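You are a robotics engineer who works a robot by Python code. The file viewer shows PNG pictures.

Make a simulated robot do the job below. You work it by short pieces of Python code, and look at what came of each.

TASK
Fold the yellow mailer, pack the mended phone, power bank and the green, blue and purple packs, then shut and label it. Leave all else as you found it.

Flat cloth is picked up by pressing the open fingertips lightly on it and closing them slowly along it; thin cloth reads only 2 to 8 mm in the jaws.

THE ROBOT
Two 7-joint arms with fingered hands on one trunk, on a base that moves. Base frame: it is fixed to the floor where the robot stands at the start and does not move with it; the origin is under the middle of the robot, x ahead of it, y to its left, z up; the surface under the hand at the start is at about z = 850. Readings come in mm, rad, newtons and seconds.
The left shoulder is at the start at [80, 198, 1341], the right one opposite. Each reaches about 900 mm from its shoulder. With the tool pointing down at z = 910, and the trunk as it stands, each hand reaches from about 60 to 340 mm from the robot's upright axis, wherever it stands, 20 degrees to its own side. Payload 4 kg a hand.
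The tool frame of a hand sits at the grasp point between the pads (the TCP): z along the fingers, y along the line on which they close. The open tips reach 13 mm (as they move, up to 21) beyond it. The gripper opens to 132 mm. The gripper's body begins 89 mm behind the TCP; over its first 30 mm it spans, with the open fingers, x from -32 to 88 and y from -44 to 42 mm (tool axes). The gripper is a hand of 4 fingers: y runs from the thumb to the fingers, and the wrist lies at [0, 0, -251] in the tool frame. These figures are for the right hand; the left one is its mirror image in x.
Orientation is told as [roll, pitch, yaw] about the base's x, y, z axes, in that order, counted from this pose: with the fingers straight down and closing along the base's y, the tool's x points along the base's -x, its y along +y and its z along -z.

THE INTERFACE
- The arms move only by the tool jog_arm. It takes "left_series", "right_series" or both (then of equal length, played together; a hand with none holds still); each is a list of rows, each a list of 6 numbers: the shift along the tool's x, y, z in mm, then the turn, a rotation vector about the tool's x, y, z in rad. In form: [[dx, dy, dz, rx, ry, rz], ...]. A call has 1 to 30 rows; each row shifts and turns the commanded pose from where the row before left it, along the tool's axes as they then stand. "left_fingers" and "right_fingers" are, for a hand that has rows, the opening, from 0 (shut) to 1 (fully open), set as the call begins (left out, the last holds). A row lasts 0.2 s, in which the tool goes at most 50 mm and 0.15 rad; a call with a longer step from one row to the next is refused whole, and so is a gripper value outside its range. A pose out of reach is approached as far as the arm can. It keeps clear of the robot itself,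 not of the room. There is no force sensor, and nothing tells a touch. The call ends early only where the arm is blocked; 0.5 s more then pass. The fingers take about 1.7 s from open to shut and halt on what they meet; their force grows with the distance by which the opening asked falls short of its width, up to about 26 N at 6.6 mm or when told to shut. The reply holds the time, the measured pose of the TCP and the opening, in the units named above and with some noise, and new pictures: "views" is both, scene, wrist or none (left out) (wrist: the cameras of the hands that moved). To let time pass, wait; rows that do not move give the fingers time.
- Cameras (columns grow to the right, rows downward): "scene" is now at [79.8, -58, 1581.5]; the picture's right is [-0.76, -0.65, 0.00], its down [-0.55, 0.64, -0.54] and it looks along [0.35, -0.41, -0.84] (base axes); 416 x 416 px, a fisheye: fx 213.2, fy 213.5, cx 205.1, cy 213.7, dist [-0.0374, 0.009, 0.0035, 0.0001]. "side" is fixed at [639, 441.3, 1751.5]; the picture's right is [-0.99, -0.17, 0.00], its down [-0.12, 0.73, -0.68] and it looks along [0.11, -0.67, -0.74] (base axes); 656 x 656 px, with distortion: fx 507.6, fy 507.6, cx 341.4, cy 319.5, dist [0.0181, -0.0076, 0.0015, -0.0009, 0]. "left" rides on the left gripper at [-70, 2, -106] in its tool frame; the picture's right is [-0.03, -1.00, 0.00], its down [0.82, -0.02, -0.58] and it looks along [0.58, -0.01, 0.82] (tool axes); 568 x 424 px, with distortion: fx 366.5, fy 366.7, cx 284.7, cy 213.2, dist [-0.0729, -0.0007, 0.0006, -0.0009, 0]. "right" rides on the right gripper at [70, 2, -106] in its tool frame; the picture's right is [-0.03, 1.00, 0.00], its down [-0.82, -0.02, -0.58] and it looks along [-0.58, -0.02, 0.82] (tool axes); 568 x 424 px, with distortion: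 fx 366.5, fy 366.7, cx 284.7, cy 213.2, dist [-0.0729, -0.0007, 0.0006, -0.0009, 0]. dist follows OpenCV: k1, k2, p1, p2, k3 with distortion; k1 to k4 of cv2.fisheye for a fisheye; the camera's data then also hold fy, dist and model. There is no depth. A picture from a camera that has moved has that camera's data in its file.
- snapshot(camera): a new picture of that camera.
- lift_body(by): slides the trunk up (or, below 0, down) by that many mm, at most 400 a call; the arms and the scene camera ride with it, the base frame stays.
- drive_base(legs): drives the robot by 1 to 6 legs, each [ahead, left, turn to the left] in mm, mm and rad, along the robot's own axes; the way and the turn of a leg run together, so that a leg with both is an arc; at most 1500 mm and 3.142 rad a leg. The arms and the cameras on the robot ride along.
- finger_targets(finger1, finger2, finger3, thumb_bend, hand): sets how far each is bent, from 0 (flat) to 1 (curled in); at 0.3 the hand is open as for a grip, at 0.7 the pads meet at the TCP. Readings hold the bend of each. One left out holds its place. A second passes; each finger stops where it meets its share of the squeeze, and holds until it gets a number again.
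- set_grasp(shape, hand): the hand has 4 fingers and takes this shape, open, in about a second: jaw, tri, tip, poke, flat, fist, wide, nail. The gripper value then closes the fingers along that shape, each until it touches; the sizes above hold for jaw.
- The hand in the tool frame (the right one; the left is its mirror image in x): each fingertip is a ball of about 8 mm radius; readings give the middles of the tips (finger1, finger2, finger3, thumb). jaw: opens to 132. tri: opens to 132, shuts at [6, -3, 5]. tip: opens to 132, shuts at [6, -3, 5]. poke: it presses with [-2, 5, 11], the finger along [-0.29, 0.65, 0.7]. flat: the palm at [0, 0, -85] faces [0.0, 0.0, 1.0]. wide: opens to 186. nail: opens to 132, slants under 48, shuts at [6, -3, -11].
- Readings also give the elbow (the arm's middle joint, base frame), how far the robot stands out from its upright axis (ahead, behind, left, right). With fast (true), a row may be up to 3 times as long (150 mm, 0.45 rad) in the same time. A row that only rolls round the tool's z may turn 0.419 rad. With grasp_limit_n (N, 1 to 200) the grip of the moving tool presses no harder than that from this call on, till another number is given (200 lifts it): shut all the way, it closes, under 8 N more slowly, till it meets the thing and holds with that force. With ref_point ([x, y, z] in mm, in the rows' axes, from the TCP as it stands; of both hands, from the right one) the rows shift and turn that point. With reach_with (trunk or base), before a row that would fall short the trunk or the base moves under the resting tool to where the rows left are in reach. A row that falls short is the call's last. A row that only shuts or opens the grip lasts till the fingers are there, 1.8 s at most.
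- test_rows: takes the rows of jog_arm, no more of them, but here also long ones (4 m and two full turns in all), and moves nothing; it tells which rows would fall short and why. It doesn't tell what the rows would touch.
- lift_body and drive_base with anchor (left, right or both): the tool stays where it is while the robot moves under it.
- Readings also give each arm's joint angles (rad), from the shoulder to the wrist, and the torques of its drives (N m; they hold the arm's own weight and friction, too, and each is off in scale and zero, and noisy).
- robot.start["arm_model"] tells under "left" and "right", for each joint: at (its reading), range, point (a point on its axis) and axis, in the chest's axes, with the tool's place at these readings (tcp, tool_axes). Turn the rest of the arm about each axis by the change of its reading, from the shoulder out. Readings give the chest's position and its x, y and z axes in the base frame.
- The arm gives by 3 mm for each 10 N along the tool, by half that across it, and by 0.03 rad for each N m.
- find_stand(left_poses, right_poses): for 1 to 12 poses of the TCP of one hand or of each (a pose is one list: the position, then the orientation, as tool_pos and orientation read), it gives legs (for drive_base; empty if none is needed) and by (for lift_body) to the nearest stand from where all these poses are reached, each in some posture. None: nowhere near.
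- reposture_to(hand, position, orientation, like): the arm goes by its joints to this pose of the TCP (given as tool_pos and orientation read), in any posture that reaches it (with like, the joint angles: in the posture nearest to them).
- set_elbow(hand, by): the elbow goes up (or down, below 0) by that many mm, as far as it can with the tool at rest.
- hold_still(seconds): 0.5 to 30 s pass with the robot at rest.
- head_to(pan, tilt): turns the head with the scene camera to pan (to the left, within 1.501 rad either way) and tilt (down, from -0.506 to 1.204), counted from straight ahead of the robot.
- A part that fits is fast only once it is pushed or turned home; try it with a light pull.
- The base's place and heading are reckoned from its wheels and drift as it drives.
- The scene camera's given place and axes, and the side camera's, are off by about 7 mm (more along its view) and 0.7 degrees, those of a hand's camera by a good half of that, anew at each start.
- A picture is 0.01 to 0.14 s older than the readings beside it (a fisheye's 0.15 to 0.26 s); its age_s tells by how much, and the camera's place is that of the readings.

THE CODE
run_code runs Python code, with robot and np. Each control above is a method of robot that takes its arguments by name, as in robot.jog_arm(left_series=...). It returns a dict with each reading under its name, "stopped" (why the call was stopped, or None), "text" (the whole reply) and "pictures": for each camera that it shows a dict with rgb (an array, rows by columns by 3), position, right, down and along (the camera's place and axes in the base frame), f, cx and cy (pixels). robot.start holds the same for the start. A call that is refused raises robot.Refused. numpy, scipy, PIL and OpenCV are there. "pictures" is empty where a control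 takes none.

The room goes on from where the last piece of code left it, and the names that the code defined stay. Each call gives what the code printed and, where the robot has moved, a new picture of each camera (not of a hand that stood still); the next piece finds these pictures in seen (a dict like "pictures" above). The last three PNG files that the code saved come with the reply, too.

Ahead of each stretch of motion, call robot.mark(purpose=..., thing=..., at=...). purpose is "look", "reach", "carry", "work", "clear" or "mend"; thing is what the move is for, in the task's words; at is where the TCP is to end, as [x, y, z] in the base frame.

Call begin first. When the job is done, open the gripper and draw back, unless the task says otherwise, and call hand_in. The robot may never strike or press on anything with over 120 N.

Request:
begin()

```text
The code runs in /workdir/runs/start0.
time: 0.0
left_tool_pos: [385.5, -41.9, 952.9]
left_orientation: [0.0, 0.0, -0.001]
left_gripper_width: 131.9
left_shape: jaw
left_bend: [0.3, 0.3, 0.3, 0.3]
left_fingertips: [[-18.3, 73.6, 4.6], [18.3, 73.6, 4.7], [18.5, -73.6, 5.0], [-18.4, -74.6, 4.4]]
left_joint angles: [-0.663, -0.288, 1.124, 1.222, 1.857, 2.848, -2.192]
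left_joint torques: [-1.9, 6.08, 13.45, 6.45, 0.18, 0.03, -0.09]
left_elbow: [160.5, 136.5, 1095.9]
right_tool_pos: [173.4, -475.3, 951.9]
right_orientation: [0.002, 0.003, 0.0]
right_gripper_width: 131.8
right_shape: jaw
right_bend: [0.3, 0.3, 0.3, 0.3]
right_fingertips: [[18.3, 73.8, 4.3], [-18.1, 73.8, 4.9], [-17.6, -74.1, 5.2], [17.6, -73.9, 4.8]]
right_joint angles: [1.25, -0.81, 1.388, 1.443, 1.974, 2.721, -0.846]
right_joint torques: [0.17, 5.09, 10.23, 5.11, 0.17, -0.1, 0.05]
right_elbow: [78.8, -195.9, 1104.8]
trunk travel left (down, up): [-750.0, 90.0]
robot x, y, heading: [-1.7, 1.2, -0.0]
stands out: [481.0, 275.0, 309.0, 557.0]
chest position: [0.5, -1.7, 1340.3]
chest axes: [[1.0, 0.0, -0.0009], [0.0, 1.0, 0.001], [0.0009, -0.001, 1.0]]
head pan, tilt: [-0.862, 0.997]
at 0 s; pictures: scene, right, left, side
```

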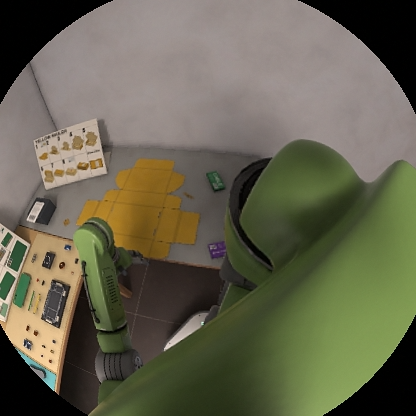

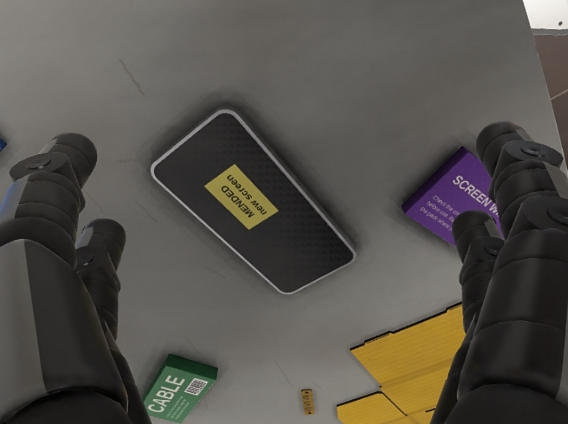

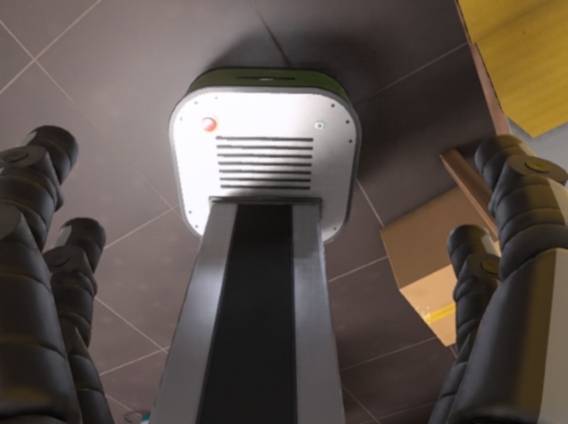

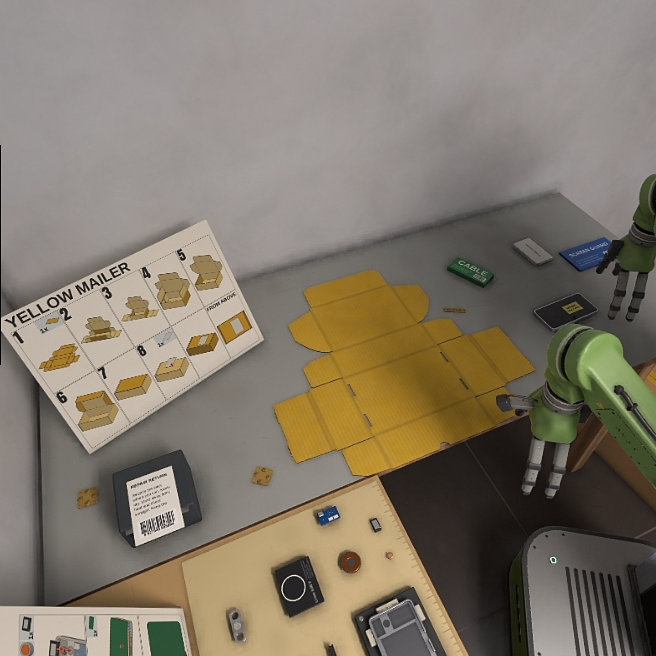

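```python
import numpy as np, cv2, json
from PIL import Image
S=robot.start
print(S.keys())
for k,p in S['pictures'].items():
    print(k,{a:(b if a!='rgb' else b.shape) for a,b in p.items()})
def save(img,name,scale=1,box=None):
    if box is not None:
        x0,y0,x1,y1=box; img=img[y0:y1,x0:x1]
    im=cv2.resize(img,None,fx=scale,fy=scale,interpolation=cv2.INTER_CUBIC)
    Image.fromarray(im).save(name)
sd=S['pictures']['side']['rgb']
save(sd,'a.png',4,(0,210,280,460))
save(sd,'b.png',4,(260,250,550,490))
save(S['pictures']['scene']['rgb'],'c.png',4,(0,100,260,330))
print(json.dumps(S['arm_model'],default=str)[:3000])
```

```text
dict_keys(['stopped', 'text', 'time', 'left_tool_pos', 'left_orientation', 'left_gripper_width', 'left_shape', 'left_bend', 'left_fingertips', 'left_joint angles', 'left_joint torques', 'left_elbow', 'right_tool_pos', 'right_orientation', 'right_gripper_width', 'right_shape', 'right_bend', 'right_fingertips', 'right_joint angles', 'right_joint torques', 'right_elbow', 'trunk travel left (down, up)', 'robot x, y, heading', 'stands out', 'chest position', 'chest axes', 'head pan, tilt', 'pictures', 'arm_model'])
scene {'position': array([  79.8,  -58. , 1581.5]), 'right': array([-7.595e-01, -6.505e-01,  1.000e-04]), 'down': array([-0.5466,  0.6382, -0.5421]), 'along': array([ 0.3526, -0.4118, -0.8403]), 'f': 213.2, 'cx': 205.1, 'cy': 213.7, 'fy': 213.5, 'dist': array([-0.0374,  0.009 ,  0.0035,  0.0001]), 'model': 'fisheye', 'age_s': 0.159, 'rgb': (416, 416, 3)}
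right {'position': array([ 102.3, -471.3, 1057. ]), 'right': array([ 2.460e-02,  9.997e-01, -2.000e-04]), 'down': array([ 0.8168, -0.02  ,  0.5766]), 'along': array([ 0.5764, -0.0144, -0.817 ]), 'f': 366.5, 'cx': 284.7, 'cy': 213.2, 'fy': 366.7, 'dist': array([-0.0729, -0.0007,  0.0006, -0.0009,  0.    ]), 'model': 'radial', 'age_s': 0.037, 'rgb': (424, 568, 3)}
left {'position': array([ 457.7,  -41.5, 1059.6]), 'right': array([ 2.610e-02, -9.997e-01, -6.000e-04]), 'down': array([-0.8152, -0.0216,  0.5787]), 'along': array([-0.5785, -0.0146, -0.8155]), 'f': 366.5, 'cx': 284.7, 'cy': 213.2, 'fy': 366.7, 'dist': array([-0.0729, -0.0007,  0.0006, -0.0009,  0.    ]), 'model': 'radial', 'age_s': 0.041, 'rgb': (424, 568, 3)}
side {'position': array([ 639. ,  441.3, 1751.5]), 'right': array([-0.9856, -0.1692,  0.    ]), 'down': array([-0.1248,  0.7266, -0.6756]), 'along': array([ 0.1143, -0.6658, -0.7373]), 'f': 507.6, 'cx': 341.4, 'cy': 319.5, 'fy': 507.6, 'dist': array([ 0.0181, -0.0076,  0.0015, -0.0009,  0.    ]), 'model': 'radial', 'age_s': 0.048, 'rgb': (656, 656, 3)}
{"left": {"at": [-0.66375, -0.28728, 1.12329, 1.22173, 1.85738, 2.84908, -2.19126], "range": [[-1.8675, 1.8675], [-1.15192, 2.16421], [-0.45379, 1.65806], [0.03491, 2.56563], [-2.86234, 2.86234], [-2.86234, 2.86234], [-3.00197, 3.00197]], "point": [[78.6, 198.9, 100.1], [78.7, 198.8, 0.0], [41.4, 228.0, -161.1], [158.7, 136.2, -246.7], [239.9, 72.7, -232.7], [384.3, -40.1, -135.4], [384.3, -40.2, -205.4]], "axis": [[-0.0009, 0.001, 1.0], [-0.616, -0.7877, 0.0002], [-0.616, -0.7877, 0.0002], [-0.616, -0.7877, 0.0002], [-0.6957, 0.5439, -0.4693], [-0.5042, 0.705, 0.4987], [-0.0011, 0.0012, 1.0]], "slides": [false, false, false, false, false, false, false], "tcp": [384.6, -40.4, -386.7], "tool_axes": [[-1.0, -0.0002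, -0.0011], [-0.0002, 1.0, -0.0012], [0.0011, -0.0012, -1.0]]}, "right": {"at": [1.25, -0.80983, 1.38754, 1.44269, 1.97362, 2.72149, -0.84718], "range": [[-1.8675, 1.8675], [-1.15192, 2.16421], [-0.45379, 1.65806], [0.03491, 2.56563], [-2.86234, 2.86234], [-2.86234, 2.86234], [-3.00197, 3.00197]], "point": [[78.6, -196.1, 100.5], [78.7, -196.2, 0.4], [40.5, -80.9, -115.6], [79.0, -196.7, -236.4], [111.7, -295.0, -226.3], [170.5, -472.3, -135.9], [170.6, -472.3, -205.9]], "axis": [[0.0009, -0.001, -1.0], [-0.949, -0.3154, -0.0006], [-0.949, -0.3154, -0.0006], [-0.949, -0.3154, -0.0006], [0.2836, -0.8543, 0.4356], [0.5739, -0.6494, -0.499], [0.001, -0.001, -1.0]], "slides": [false, false, false, false, false, false, false], "tcp": [170.8, -472.5, -387.3], "tool_axes": [[-1.0, 0.0, -0.0009], [0.0, 1.0, -0.001], [0.001, -0.001, -1.0]]}}
at 0 s; pictures: a.png, b.png, c.png
```

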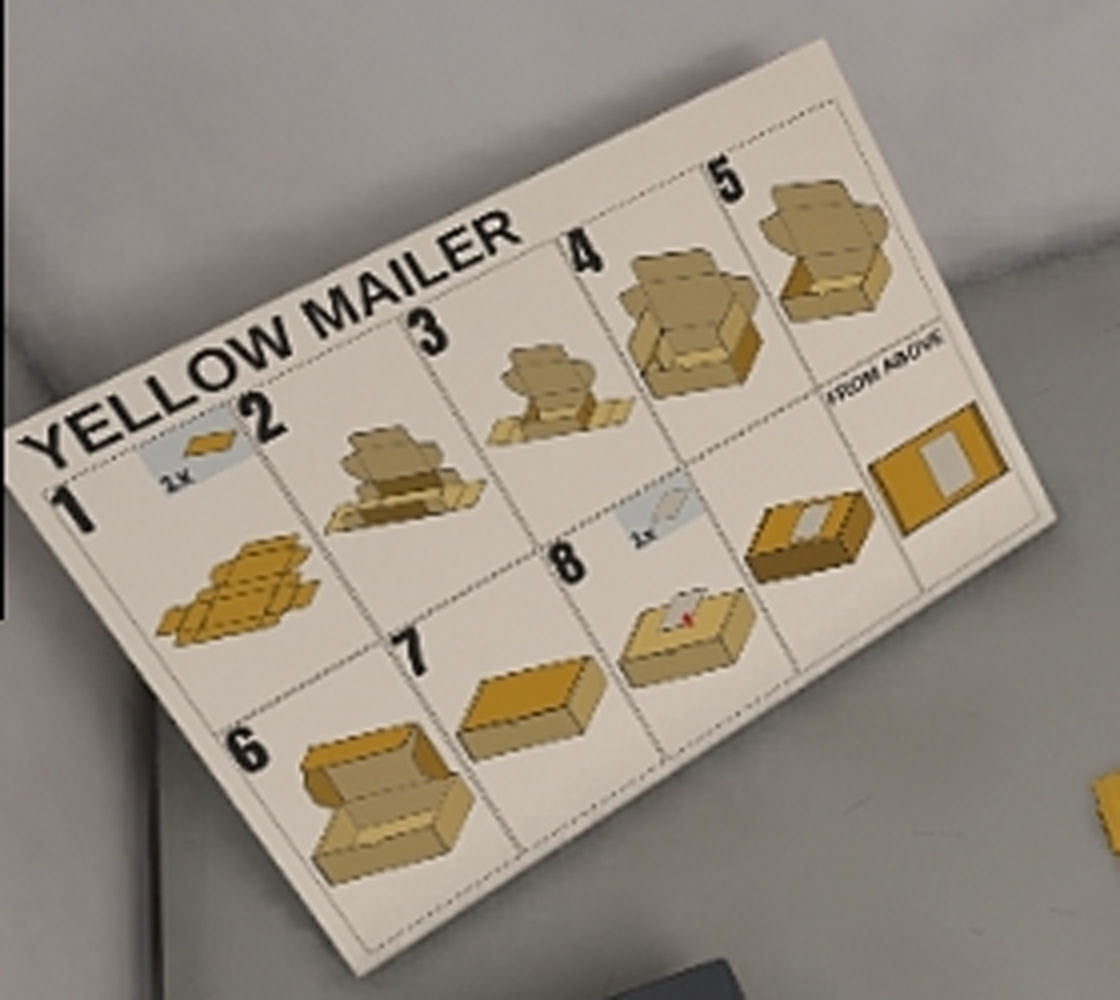

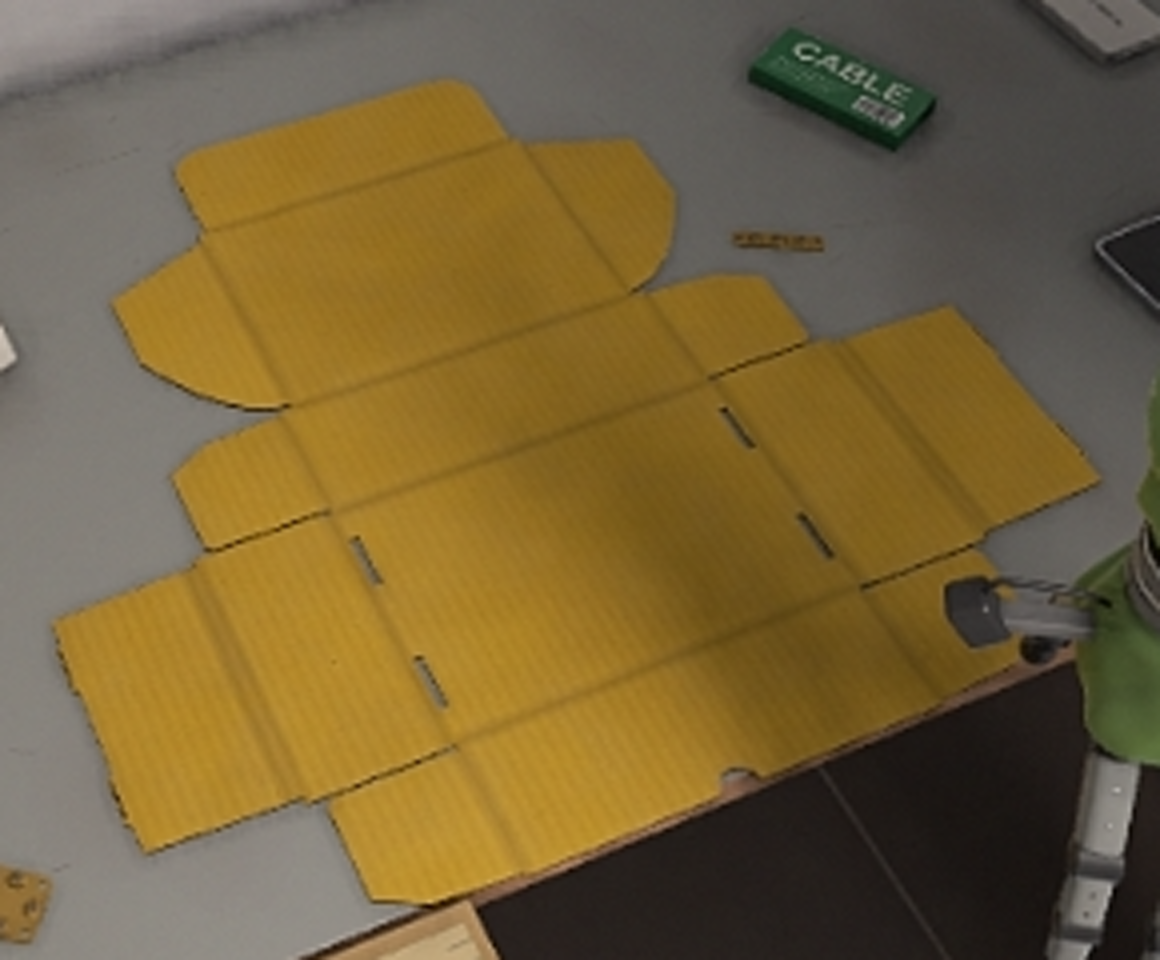

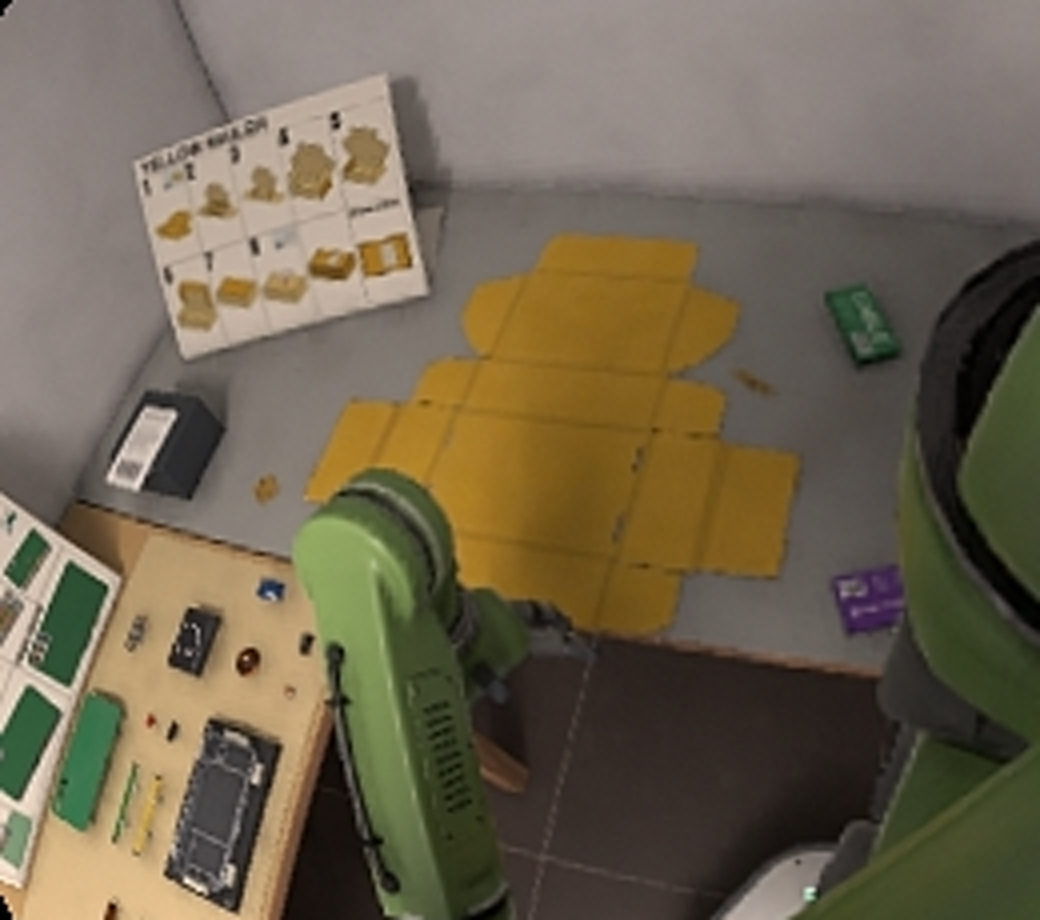

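```python
from scipy.spatial.transform import Rotation as Rot
def camR(p):
    R=np.array([p['right'],p['down'],p['along']],float)
    U,_,Vt=np.linalg.svd(R); return U@Vt
def project(p,P):
    P=np.atleast_2d(np.array(P,float))
    q=(P-np.array(p['position']))@camR(p).T
    fx=p['f']; fy=p.get('fy',fx); d=p['dist']
    if p['model']=='fisheye':
        r=np.hypot(q[:,0],q[:,1]); th=np.arctan2(r,q[:,2])
        td=th*(1+d[0]*th**2+d[1]*th**4+d[2]*th**6+d[3]*th**8)
        s=td/np.maximum(r,1e-9)
        return np.c_[fx*q[:,0]*s+p['cx'],fy*q[:,1]*s+p['cy']]
    z=np.where(q[:,2]>1,q[:,2],np.nan)
    x=q[:,0]/z;y=q[:,1]/z;r2=x*x+y*y
    r2=np.where(r2<2.2,r2,np.nan)
    k=1+d[0]*r2+d[1]*r2**2+d[4]*r2**3
    xd=x*k+2*d[2]*x*y+d[3]*(r2+2*x*x); yd=y*k+d[2]*(r2+2*y*y)+2*d[3]*x*y
    return np.c_[fx*xd+p['cx'],fy*yd+p['cy']]
def ray(p,uv):
    uv=np.atleast_2d(np.array(uv,float))
    K=np.array([[p['f'],0,p['cx']],[0,p.get('fy',p['f']),p['cy']],[0,0,1.]])
    if p['model']=='fisheye':
        x=(uv[:,0]-p['cx'])/p['f'];y=(uv[:,1]-p['cy'])/p['fy'];td=np.hypot(x,y);th=td.copy();d=p['dist']
        for i in range(20): th=td/(1+d[0]*th**2+d[1]*th**4+d[2]*th**6+d[3]*th**8)
        s=np.sin(th)/np.maximum(td,1e-9); v=np.c_[x*s,y*s,np.cos(th)]
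    else:
        n=cv2.undistortPoints(uv.reshape(-1,1,2),K,np.array(p['dist'],float)).reshape(-1,2)
        v=np.c_[n,np.ones(len(n))]; v/=np.linalg.norm(v,axis=1,keepdims=True)
    return v@camR(p)
def onz(p,uv,z=850):
    d=ray(p,uv);c=np.array(p['position'])
    return c+d*((z-c[2])/d[:,2])[:,None]
def tri(obs):
    A=np.zeros((3,3));b=np.zeros(3)
    for p,uv in obs:
        d=ray(p,uv)[0];M=np.eye(3)-np.outer(d,d);A+=M;b+=M@np.array(p['position'])
    X=np.linalg.solve(A,b)
    return X,[np.round(project(p,X)[0]-np.array(uv),1) for p,uv in obs]
def ortho(p,x0,x1,y0,y1,z=850,s=1.,grid=100,name=None):
    # picture: right = +x, up = +y
    xs=np.arange(x0,x1,1/s);ys=np.arange(y1,y0,-1/s)
    X,Y=np.meshgrid(xs,ys)
    uv=project(p,np.c_[X.ravel(),Y.ravel(),np.full(X.size,z)])
    uv=np.nan_to_num(uv,nan=-10).astype(np.float32)
    im=cv2.remap(p['rgb'],uv[:,0].reshape(X.shape),uv[:,1].reshape(X.shape),cv2.INTER_CUBIC)
    if grid:
        for x in np.arange(np.ceil(x0/grid)*grid,x1,grid):
            for y in np.arange(np.ceil(y0/grid)*grid,y1,grid):
                cv2.drawMarker(im,(int((x-x0)*s),int((y1-y)*s)),(255,0,0),cv2.MARKER_CROSS,7,1)
            cv2.putText(im,str(int(x)),(int((x-x0)*s)-12,12),0,0.4,(255,255,0),1)
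        for y in np.arange(np.ceil(y0/grid)*grid,y1,grid):
            cv2.putText(im,str(int(y)),(0,int((y1-y)*s)+4),0,0.4,(255,255,0),1)
    if name: Image.fromarray(im).save(name)
    return im
P0=S['pictures']
ortho(P0['side'],-200,1400,-1100,300,s=0.8,name='a.png')
ortho(P0['scene'],-200,1400,-1100,500,s=0.7,name='b.png')
ortho(P0['right'],50,500,-750,-250,s=2,name='c.png',grid=50);
```

```text
at 0 s; pictures: a.png, b.png, c.png
```

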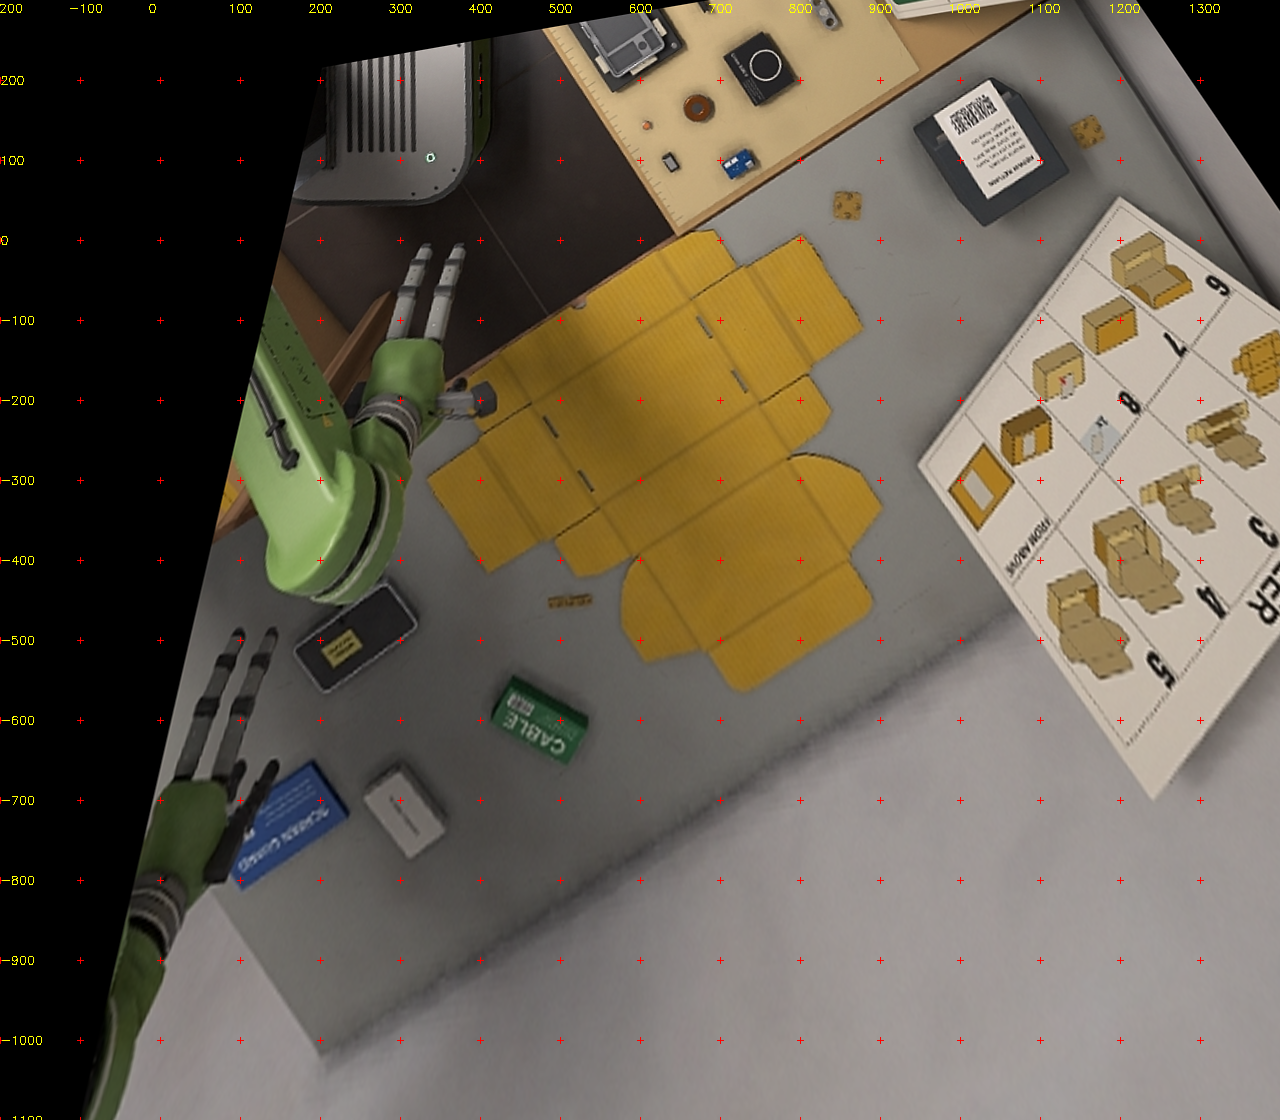

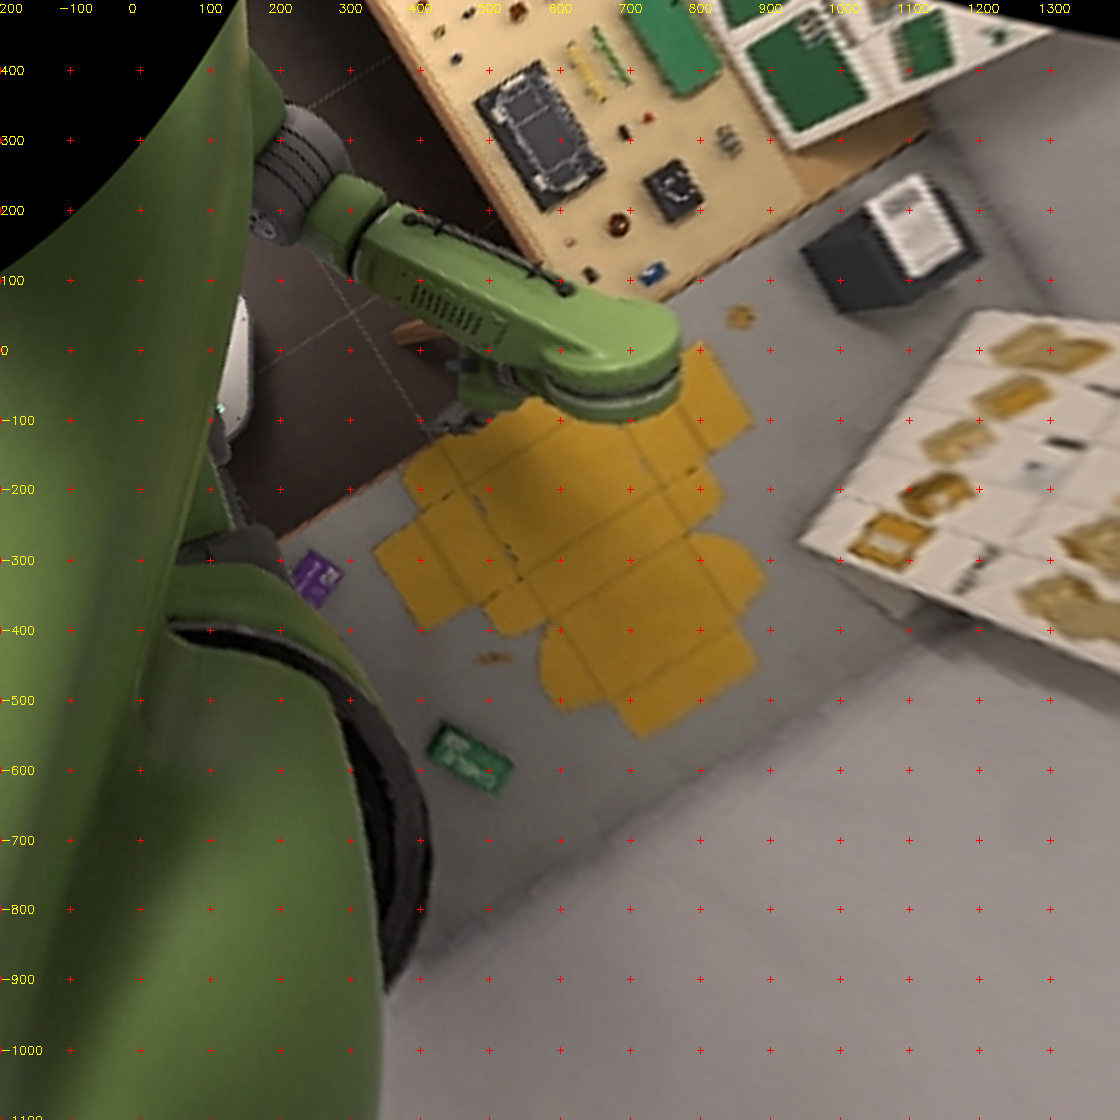

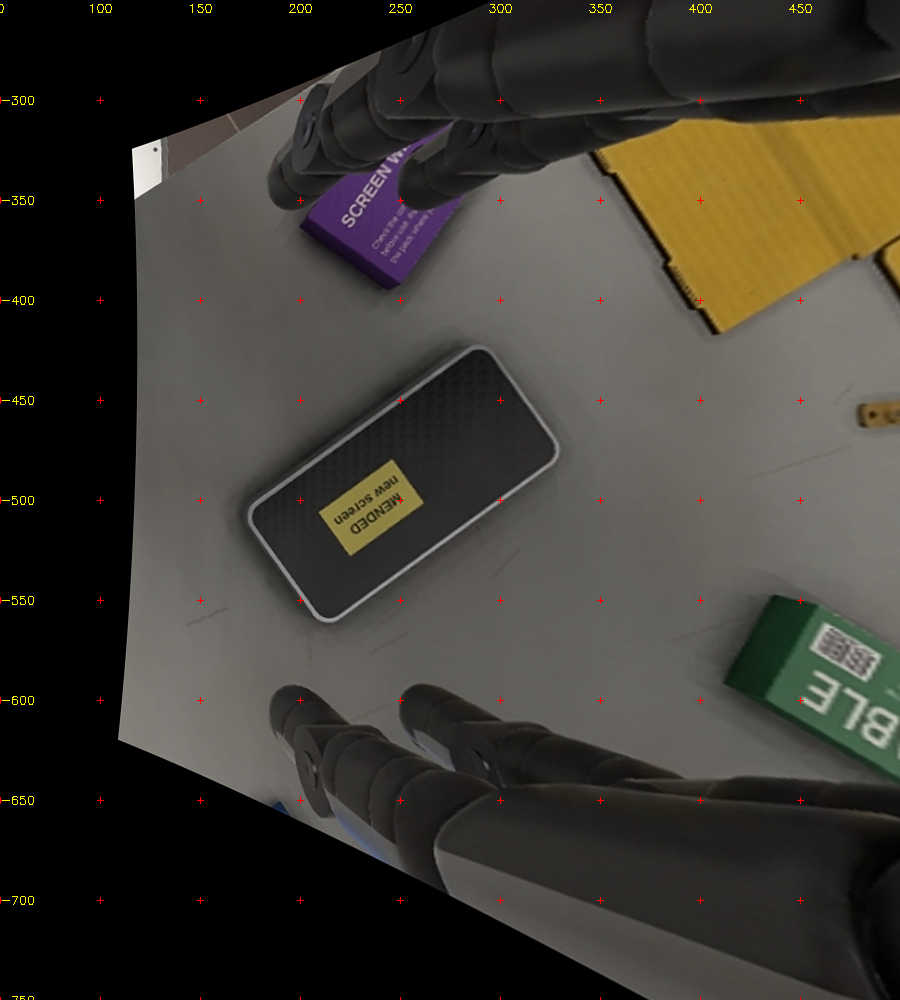

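```python
def snap(cam,n=1):
    ps=[robot.snapshot(camera=cam) for i in range(n)]
    p=dict(ps[-1]['pictures'][cam])
    if n>1:
        p['rgb']=np.clip(np.mean([q['pictures'][cam]['rgb'].astype(float) for q in ps],0)+.5,0,255).astype(np.uint8)
        for k in ['position','right','down','along']:
            p[k]=np.mean([q['pictures'][cam][k] for q in ps],0)
    return p
r=robot.snapshot(camera='side'); print(r.keys(), r['text'])
side0=snap('side',8); scene0=snap('scene',8); right0=snap('right',6); left0=snap('left',6)
save(side0['rgb'],'a.png',6,(70,430,230,570))
save(side0['rgb'],'b.png',6,(430,210,630,350))
save(side0['rgb'],'c.png',8,(130,235,270,400))
print([m for m in dir(robot) if not m.startswith('_')])
```

```text
dict_keys(['stopped', 'text', 'taken', 'pictures']) taken
['Refused', 'start']
at 0 s; pictures: a.png, b.png, c.png
```

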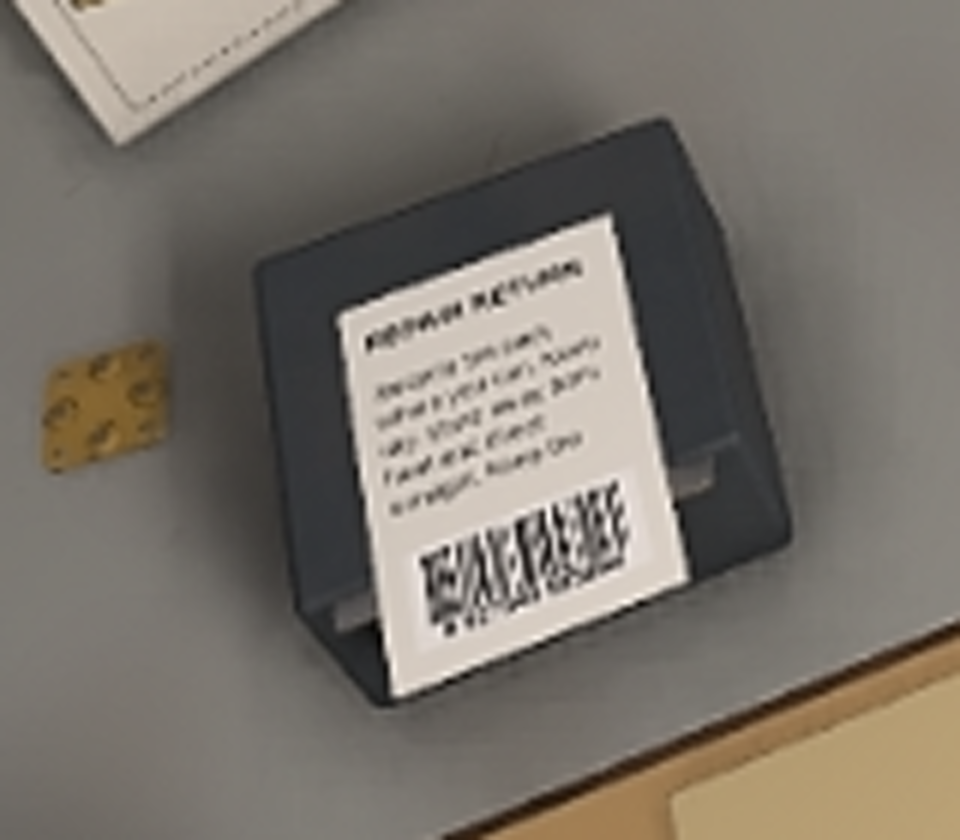

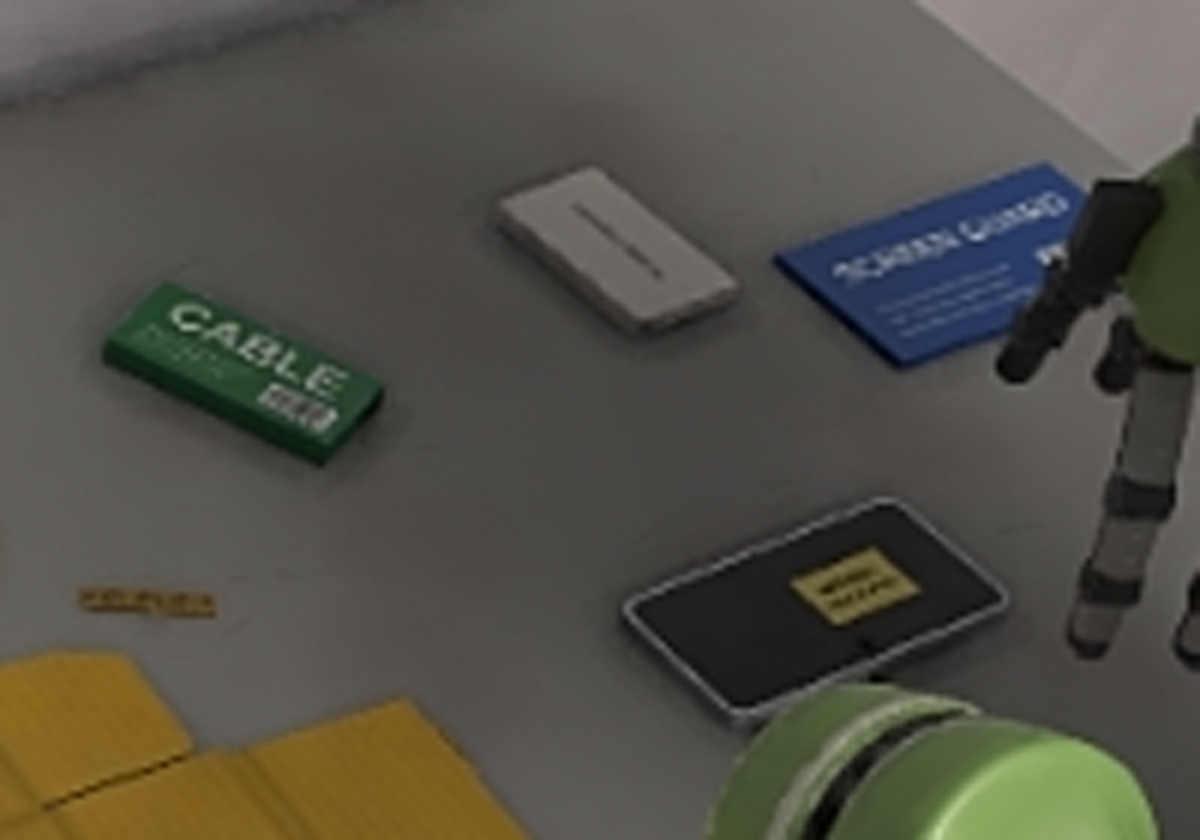

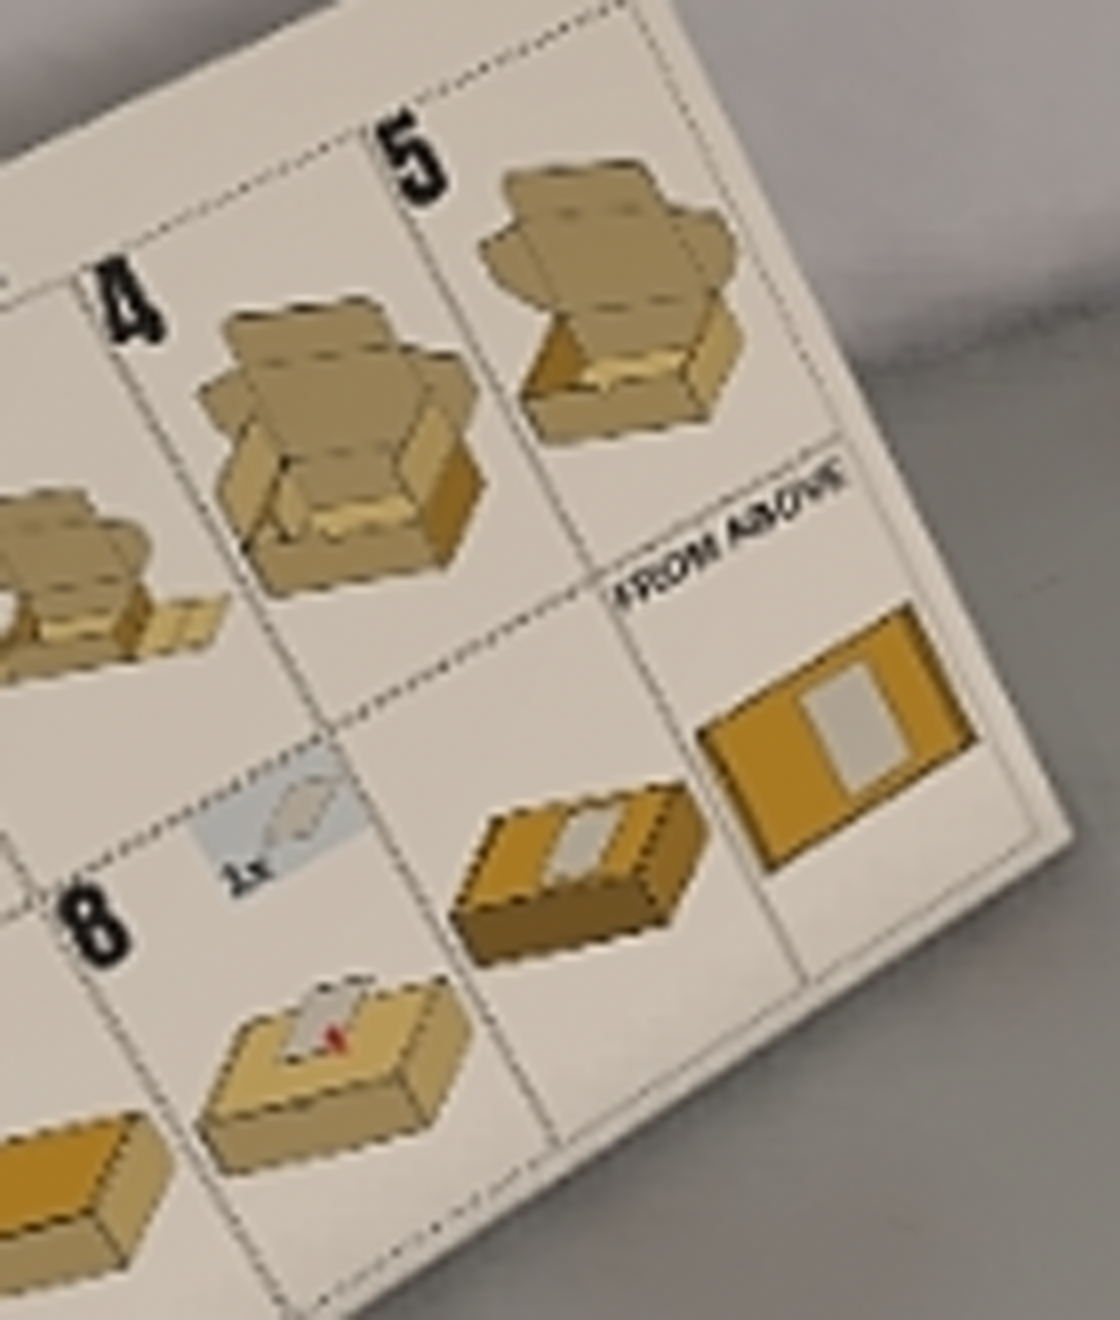

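```python
def Rz(a): return Rot.from_euler('z',a).as_matrix()
def Rx(a): return Rot.from_euler('x',a).as_matrix()
def Ry(a): return Rot.from_euler('y',a).as_matrix()
# frame F: (origin, yaw); coordinates (a: away from robot, l: to its left, z)
def f2w(F,P): return np.array(P,float)@Rz(F[1]).T+np.array(F[0],float)
def w2f(F,P): return (np.array(P,float)-np.array(F[0],float))@Rz(F[1])
def orthoF(p,F,a0,a1,l0,l1,z=0,s=1.,grid=50,name=None,gain=1.):
    # picture: up = +a, left = +l
    ls=np.arange(l1,l0,-1/s);as_=np.arange(a1,a0,-1/s)
    L,A=np.meshgrid(ls,as_)
    uv=project(p,f2w(F,np.c_[A.ravel(),L.ravel(),np.full(A.size,z)]))
    uv=np.nan_to_num(uv,nan=-10).astype(np.float32)
    im=cv2.remap(p['rgb'],uv[:,0].reshape(A.shape),uv[:,1].reshape(A.shape),cv2.INTER_CUBIC)
    im=np.clip(im*gain,0,255).astype(np.uint8)
    if grid:
        for l in np.arange(np.ceil(l0/grid)*grid,l1,grid):
            for a in np.arange(np.ceil(a0/grid)*grid,a1,grid):
                cv2.drawMarker(im,(int(round((l1-l)*s)),int(round((a1-a)*s))),(255,0,0),cv2.MARKER_CROSS,7,1)
            cv2.putText(im,str(int(l)),(int((l1-l)*s)-12,12),0,0.4,(0,255,255),1)
        for a in np.arange(np.ceil(a0/grid)*grid,a1,grid):
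            cv2.putText(im,str(int(a)),(0,int((a1-a)*s)+4),0,0.4,(0,255,255),1)
    if name: Image.fromarray(im).save(name)
    return im
FB=([612,-207,850],np.radians(-57.5))
orthoF(side0,FB,-170,380,-290,290,z=2,s=2.2,name='a.png',gain=1.2)
orthoF(side0,FB,-900,500,-800,750,z=0,s=0.7,grid=100,name='b.png',gain=1.2)
orthoF(scene0,FB,-900,500,-800,750,z=0,s=0.7,grid=100,name='c.png',gain=1.2);
print(w2f(FB,[0,0,0]))
```

```text
[-503.40938959 -404.93454591 -850.        ]
at 0 s; pictures: a.png, b.png, c.png
```

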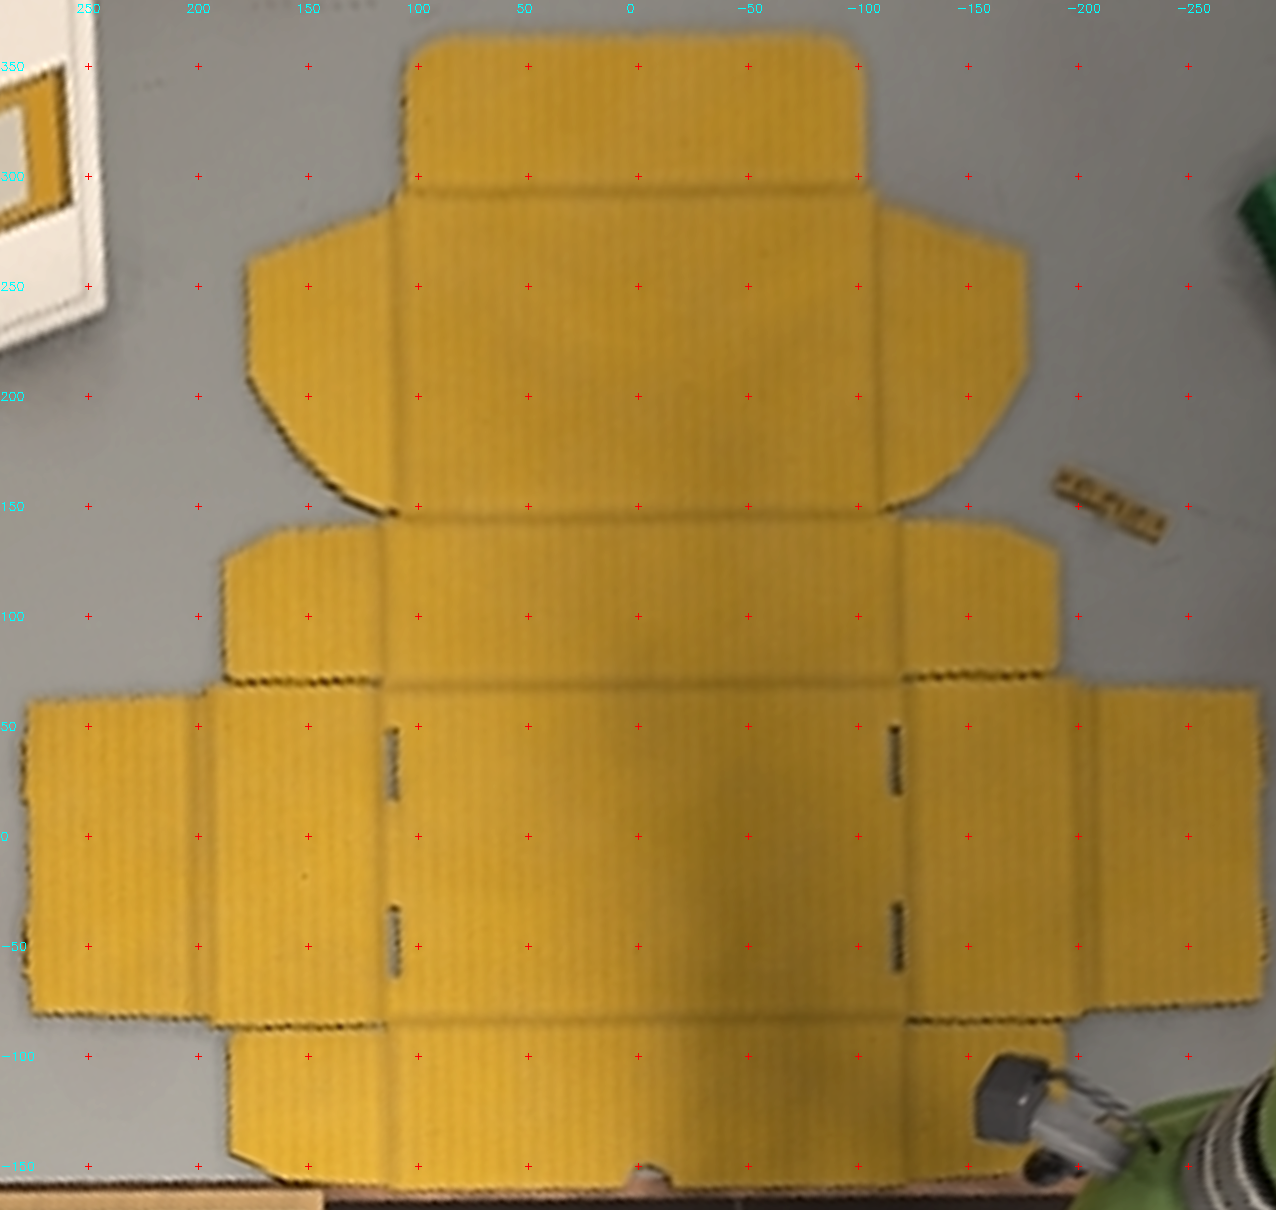

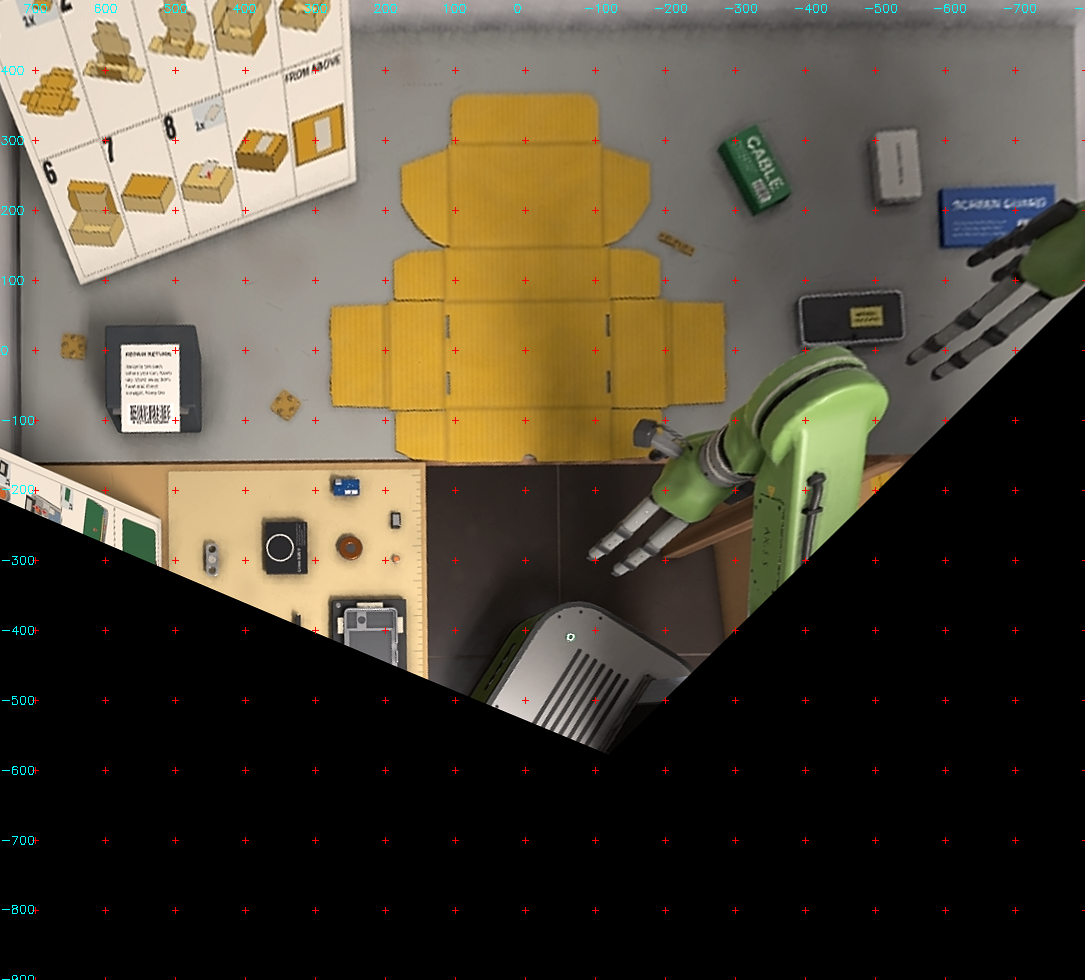

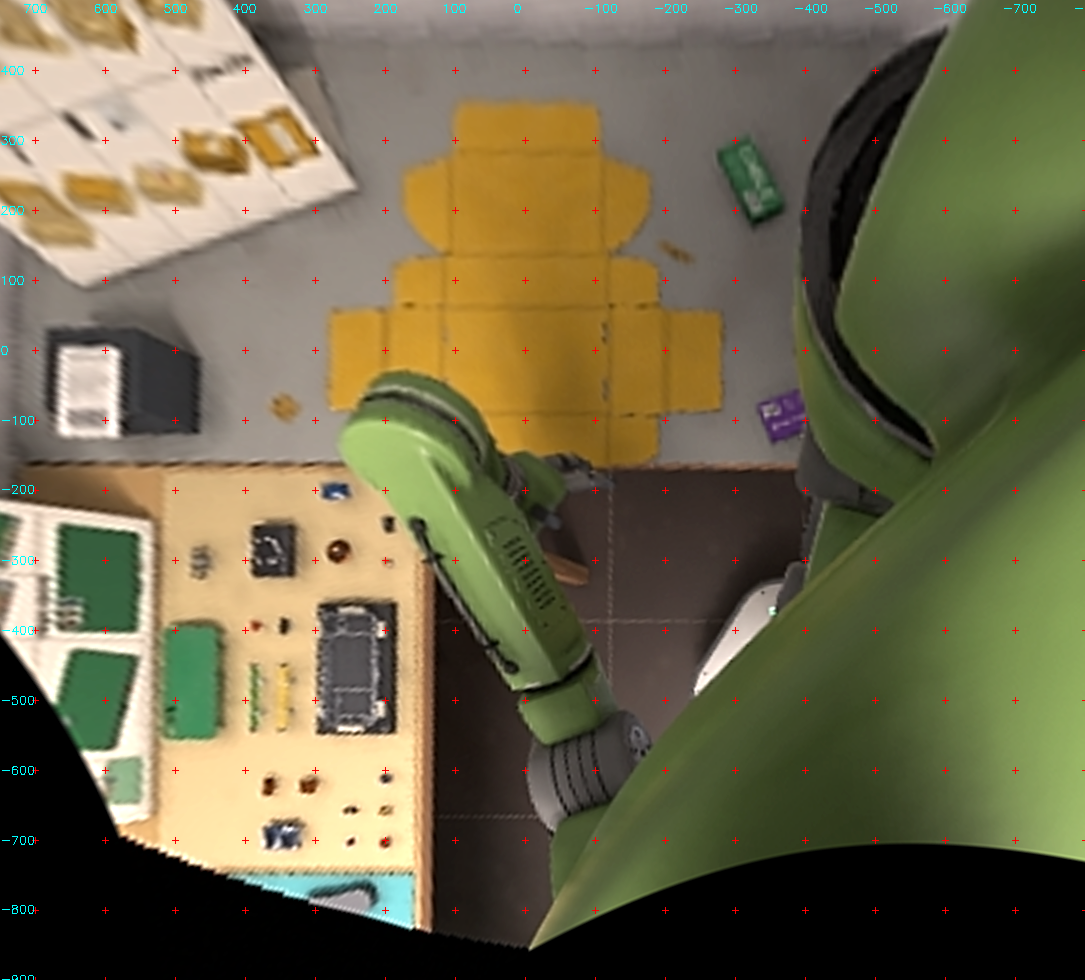

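```python
orthoF(side0,FB,-900,500,-900,500,z=-850,s=0.5,grid=100,name='a.png',gain=1.8)
orthoF(scene0,FB,-1100,500,-900,700,z=-850,s=0.5,grid=100,name='b.png',gain=1.8)
orthoF(left0,FB,-1300,500,-1300,500,z=-850,s=0.5,grid=100,name='c.png',gain=1.3);
```

```text
at 0 s; pictures: a.png, b.png, c.png
```

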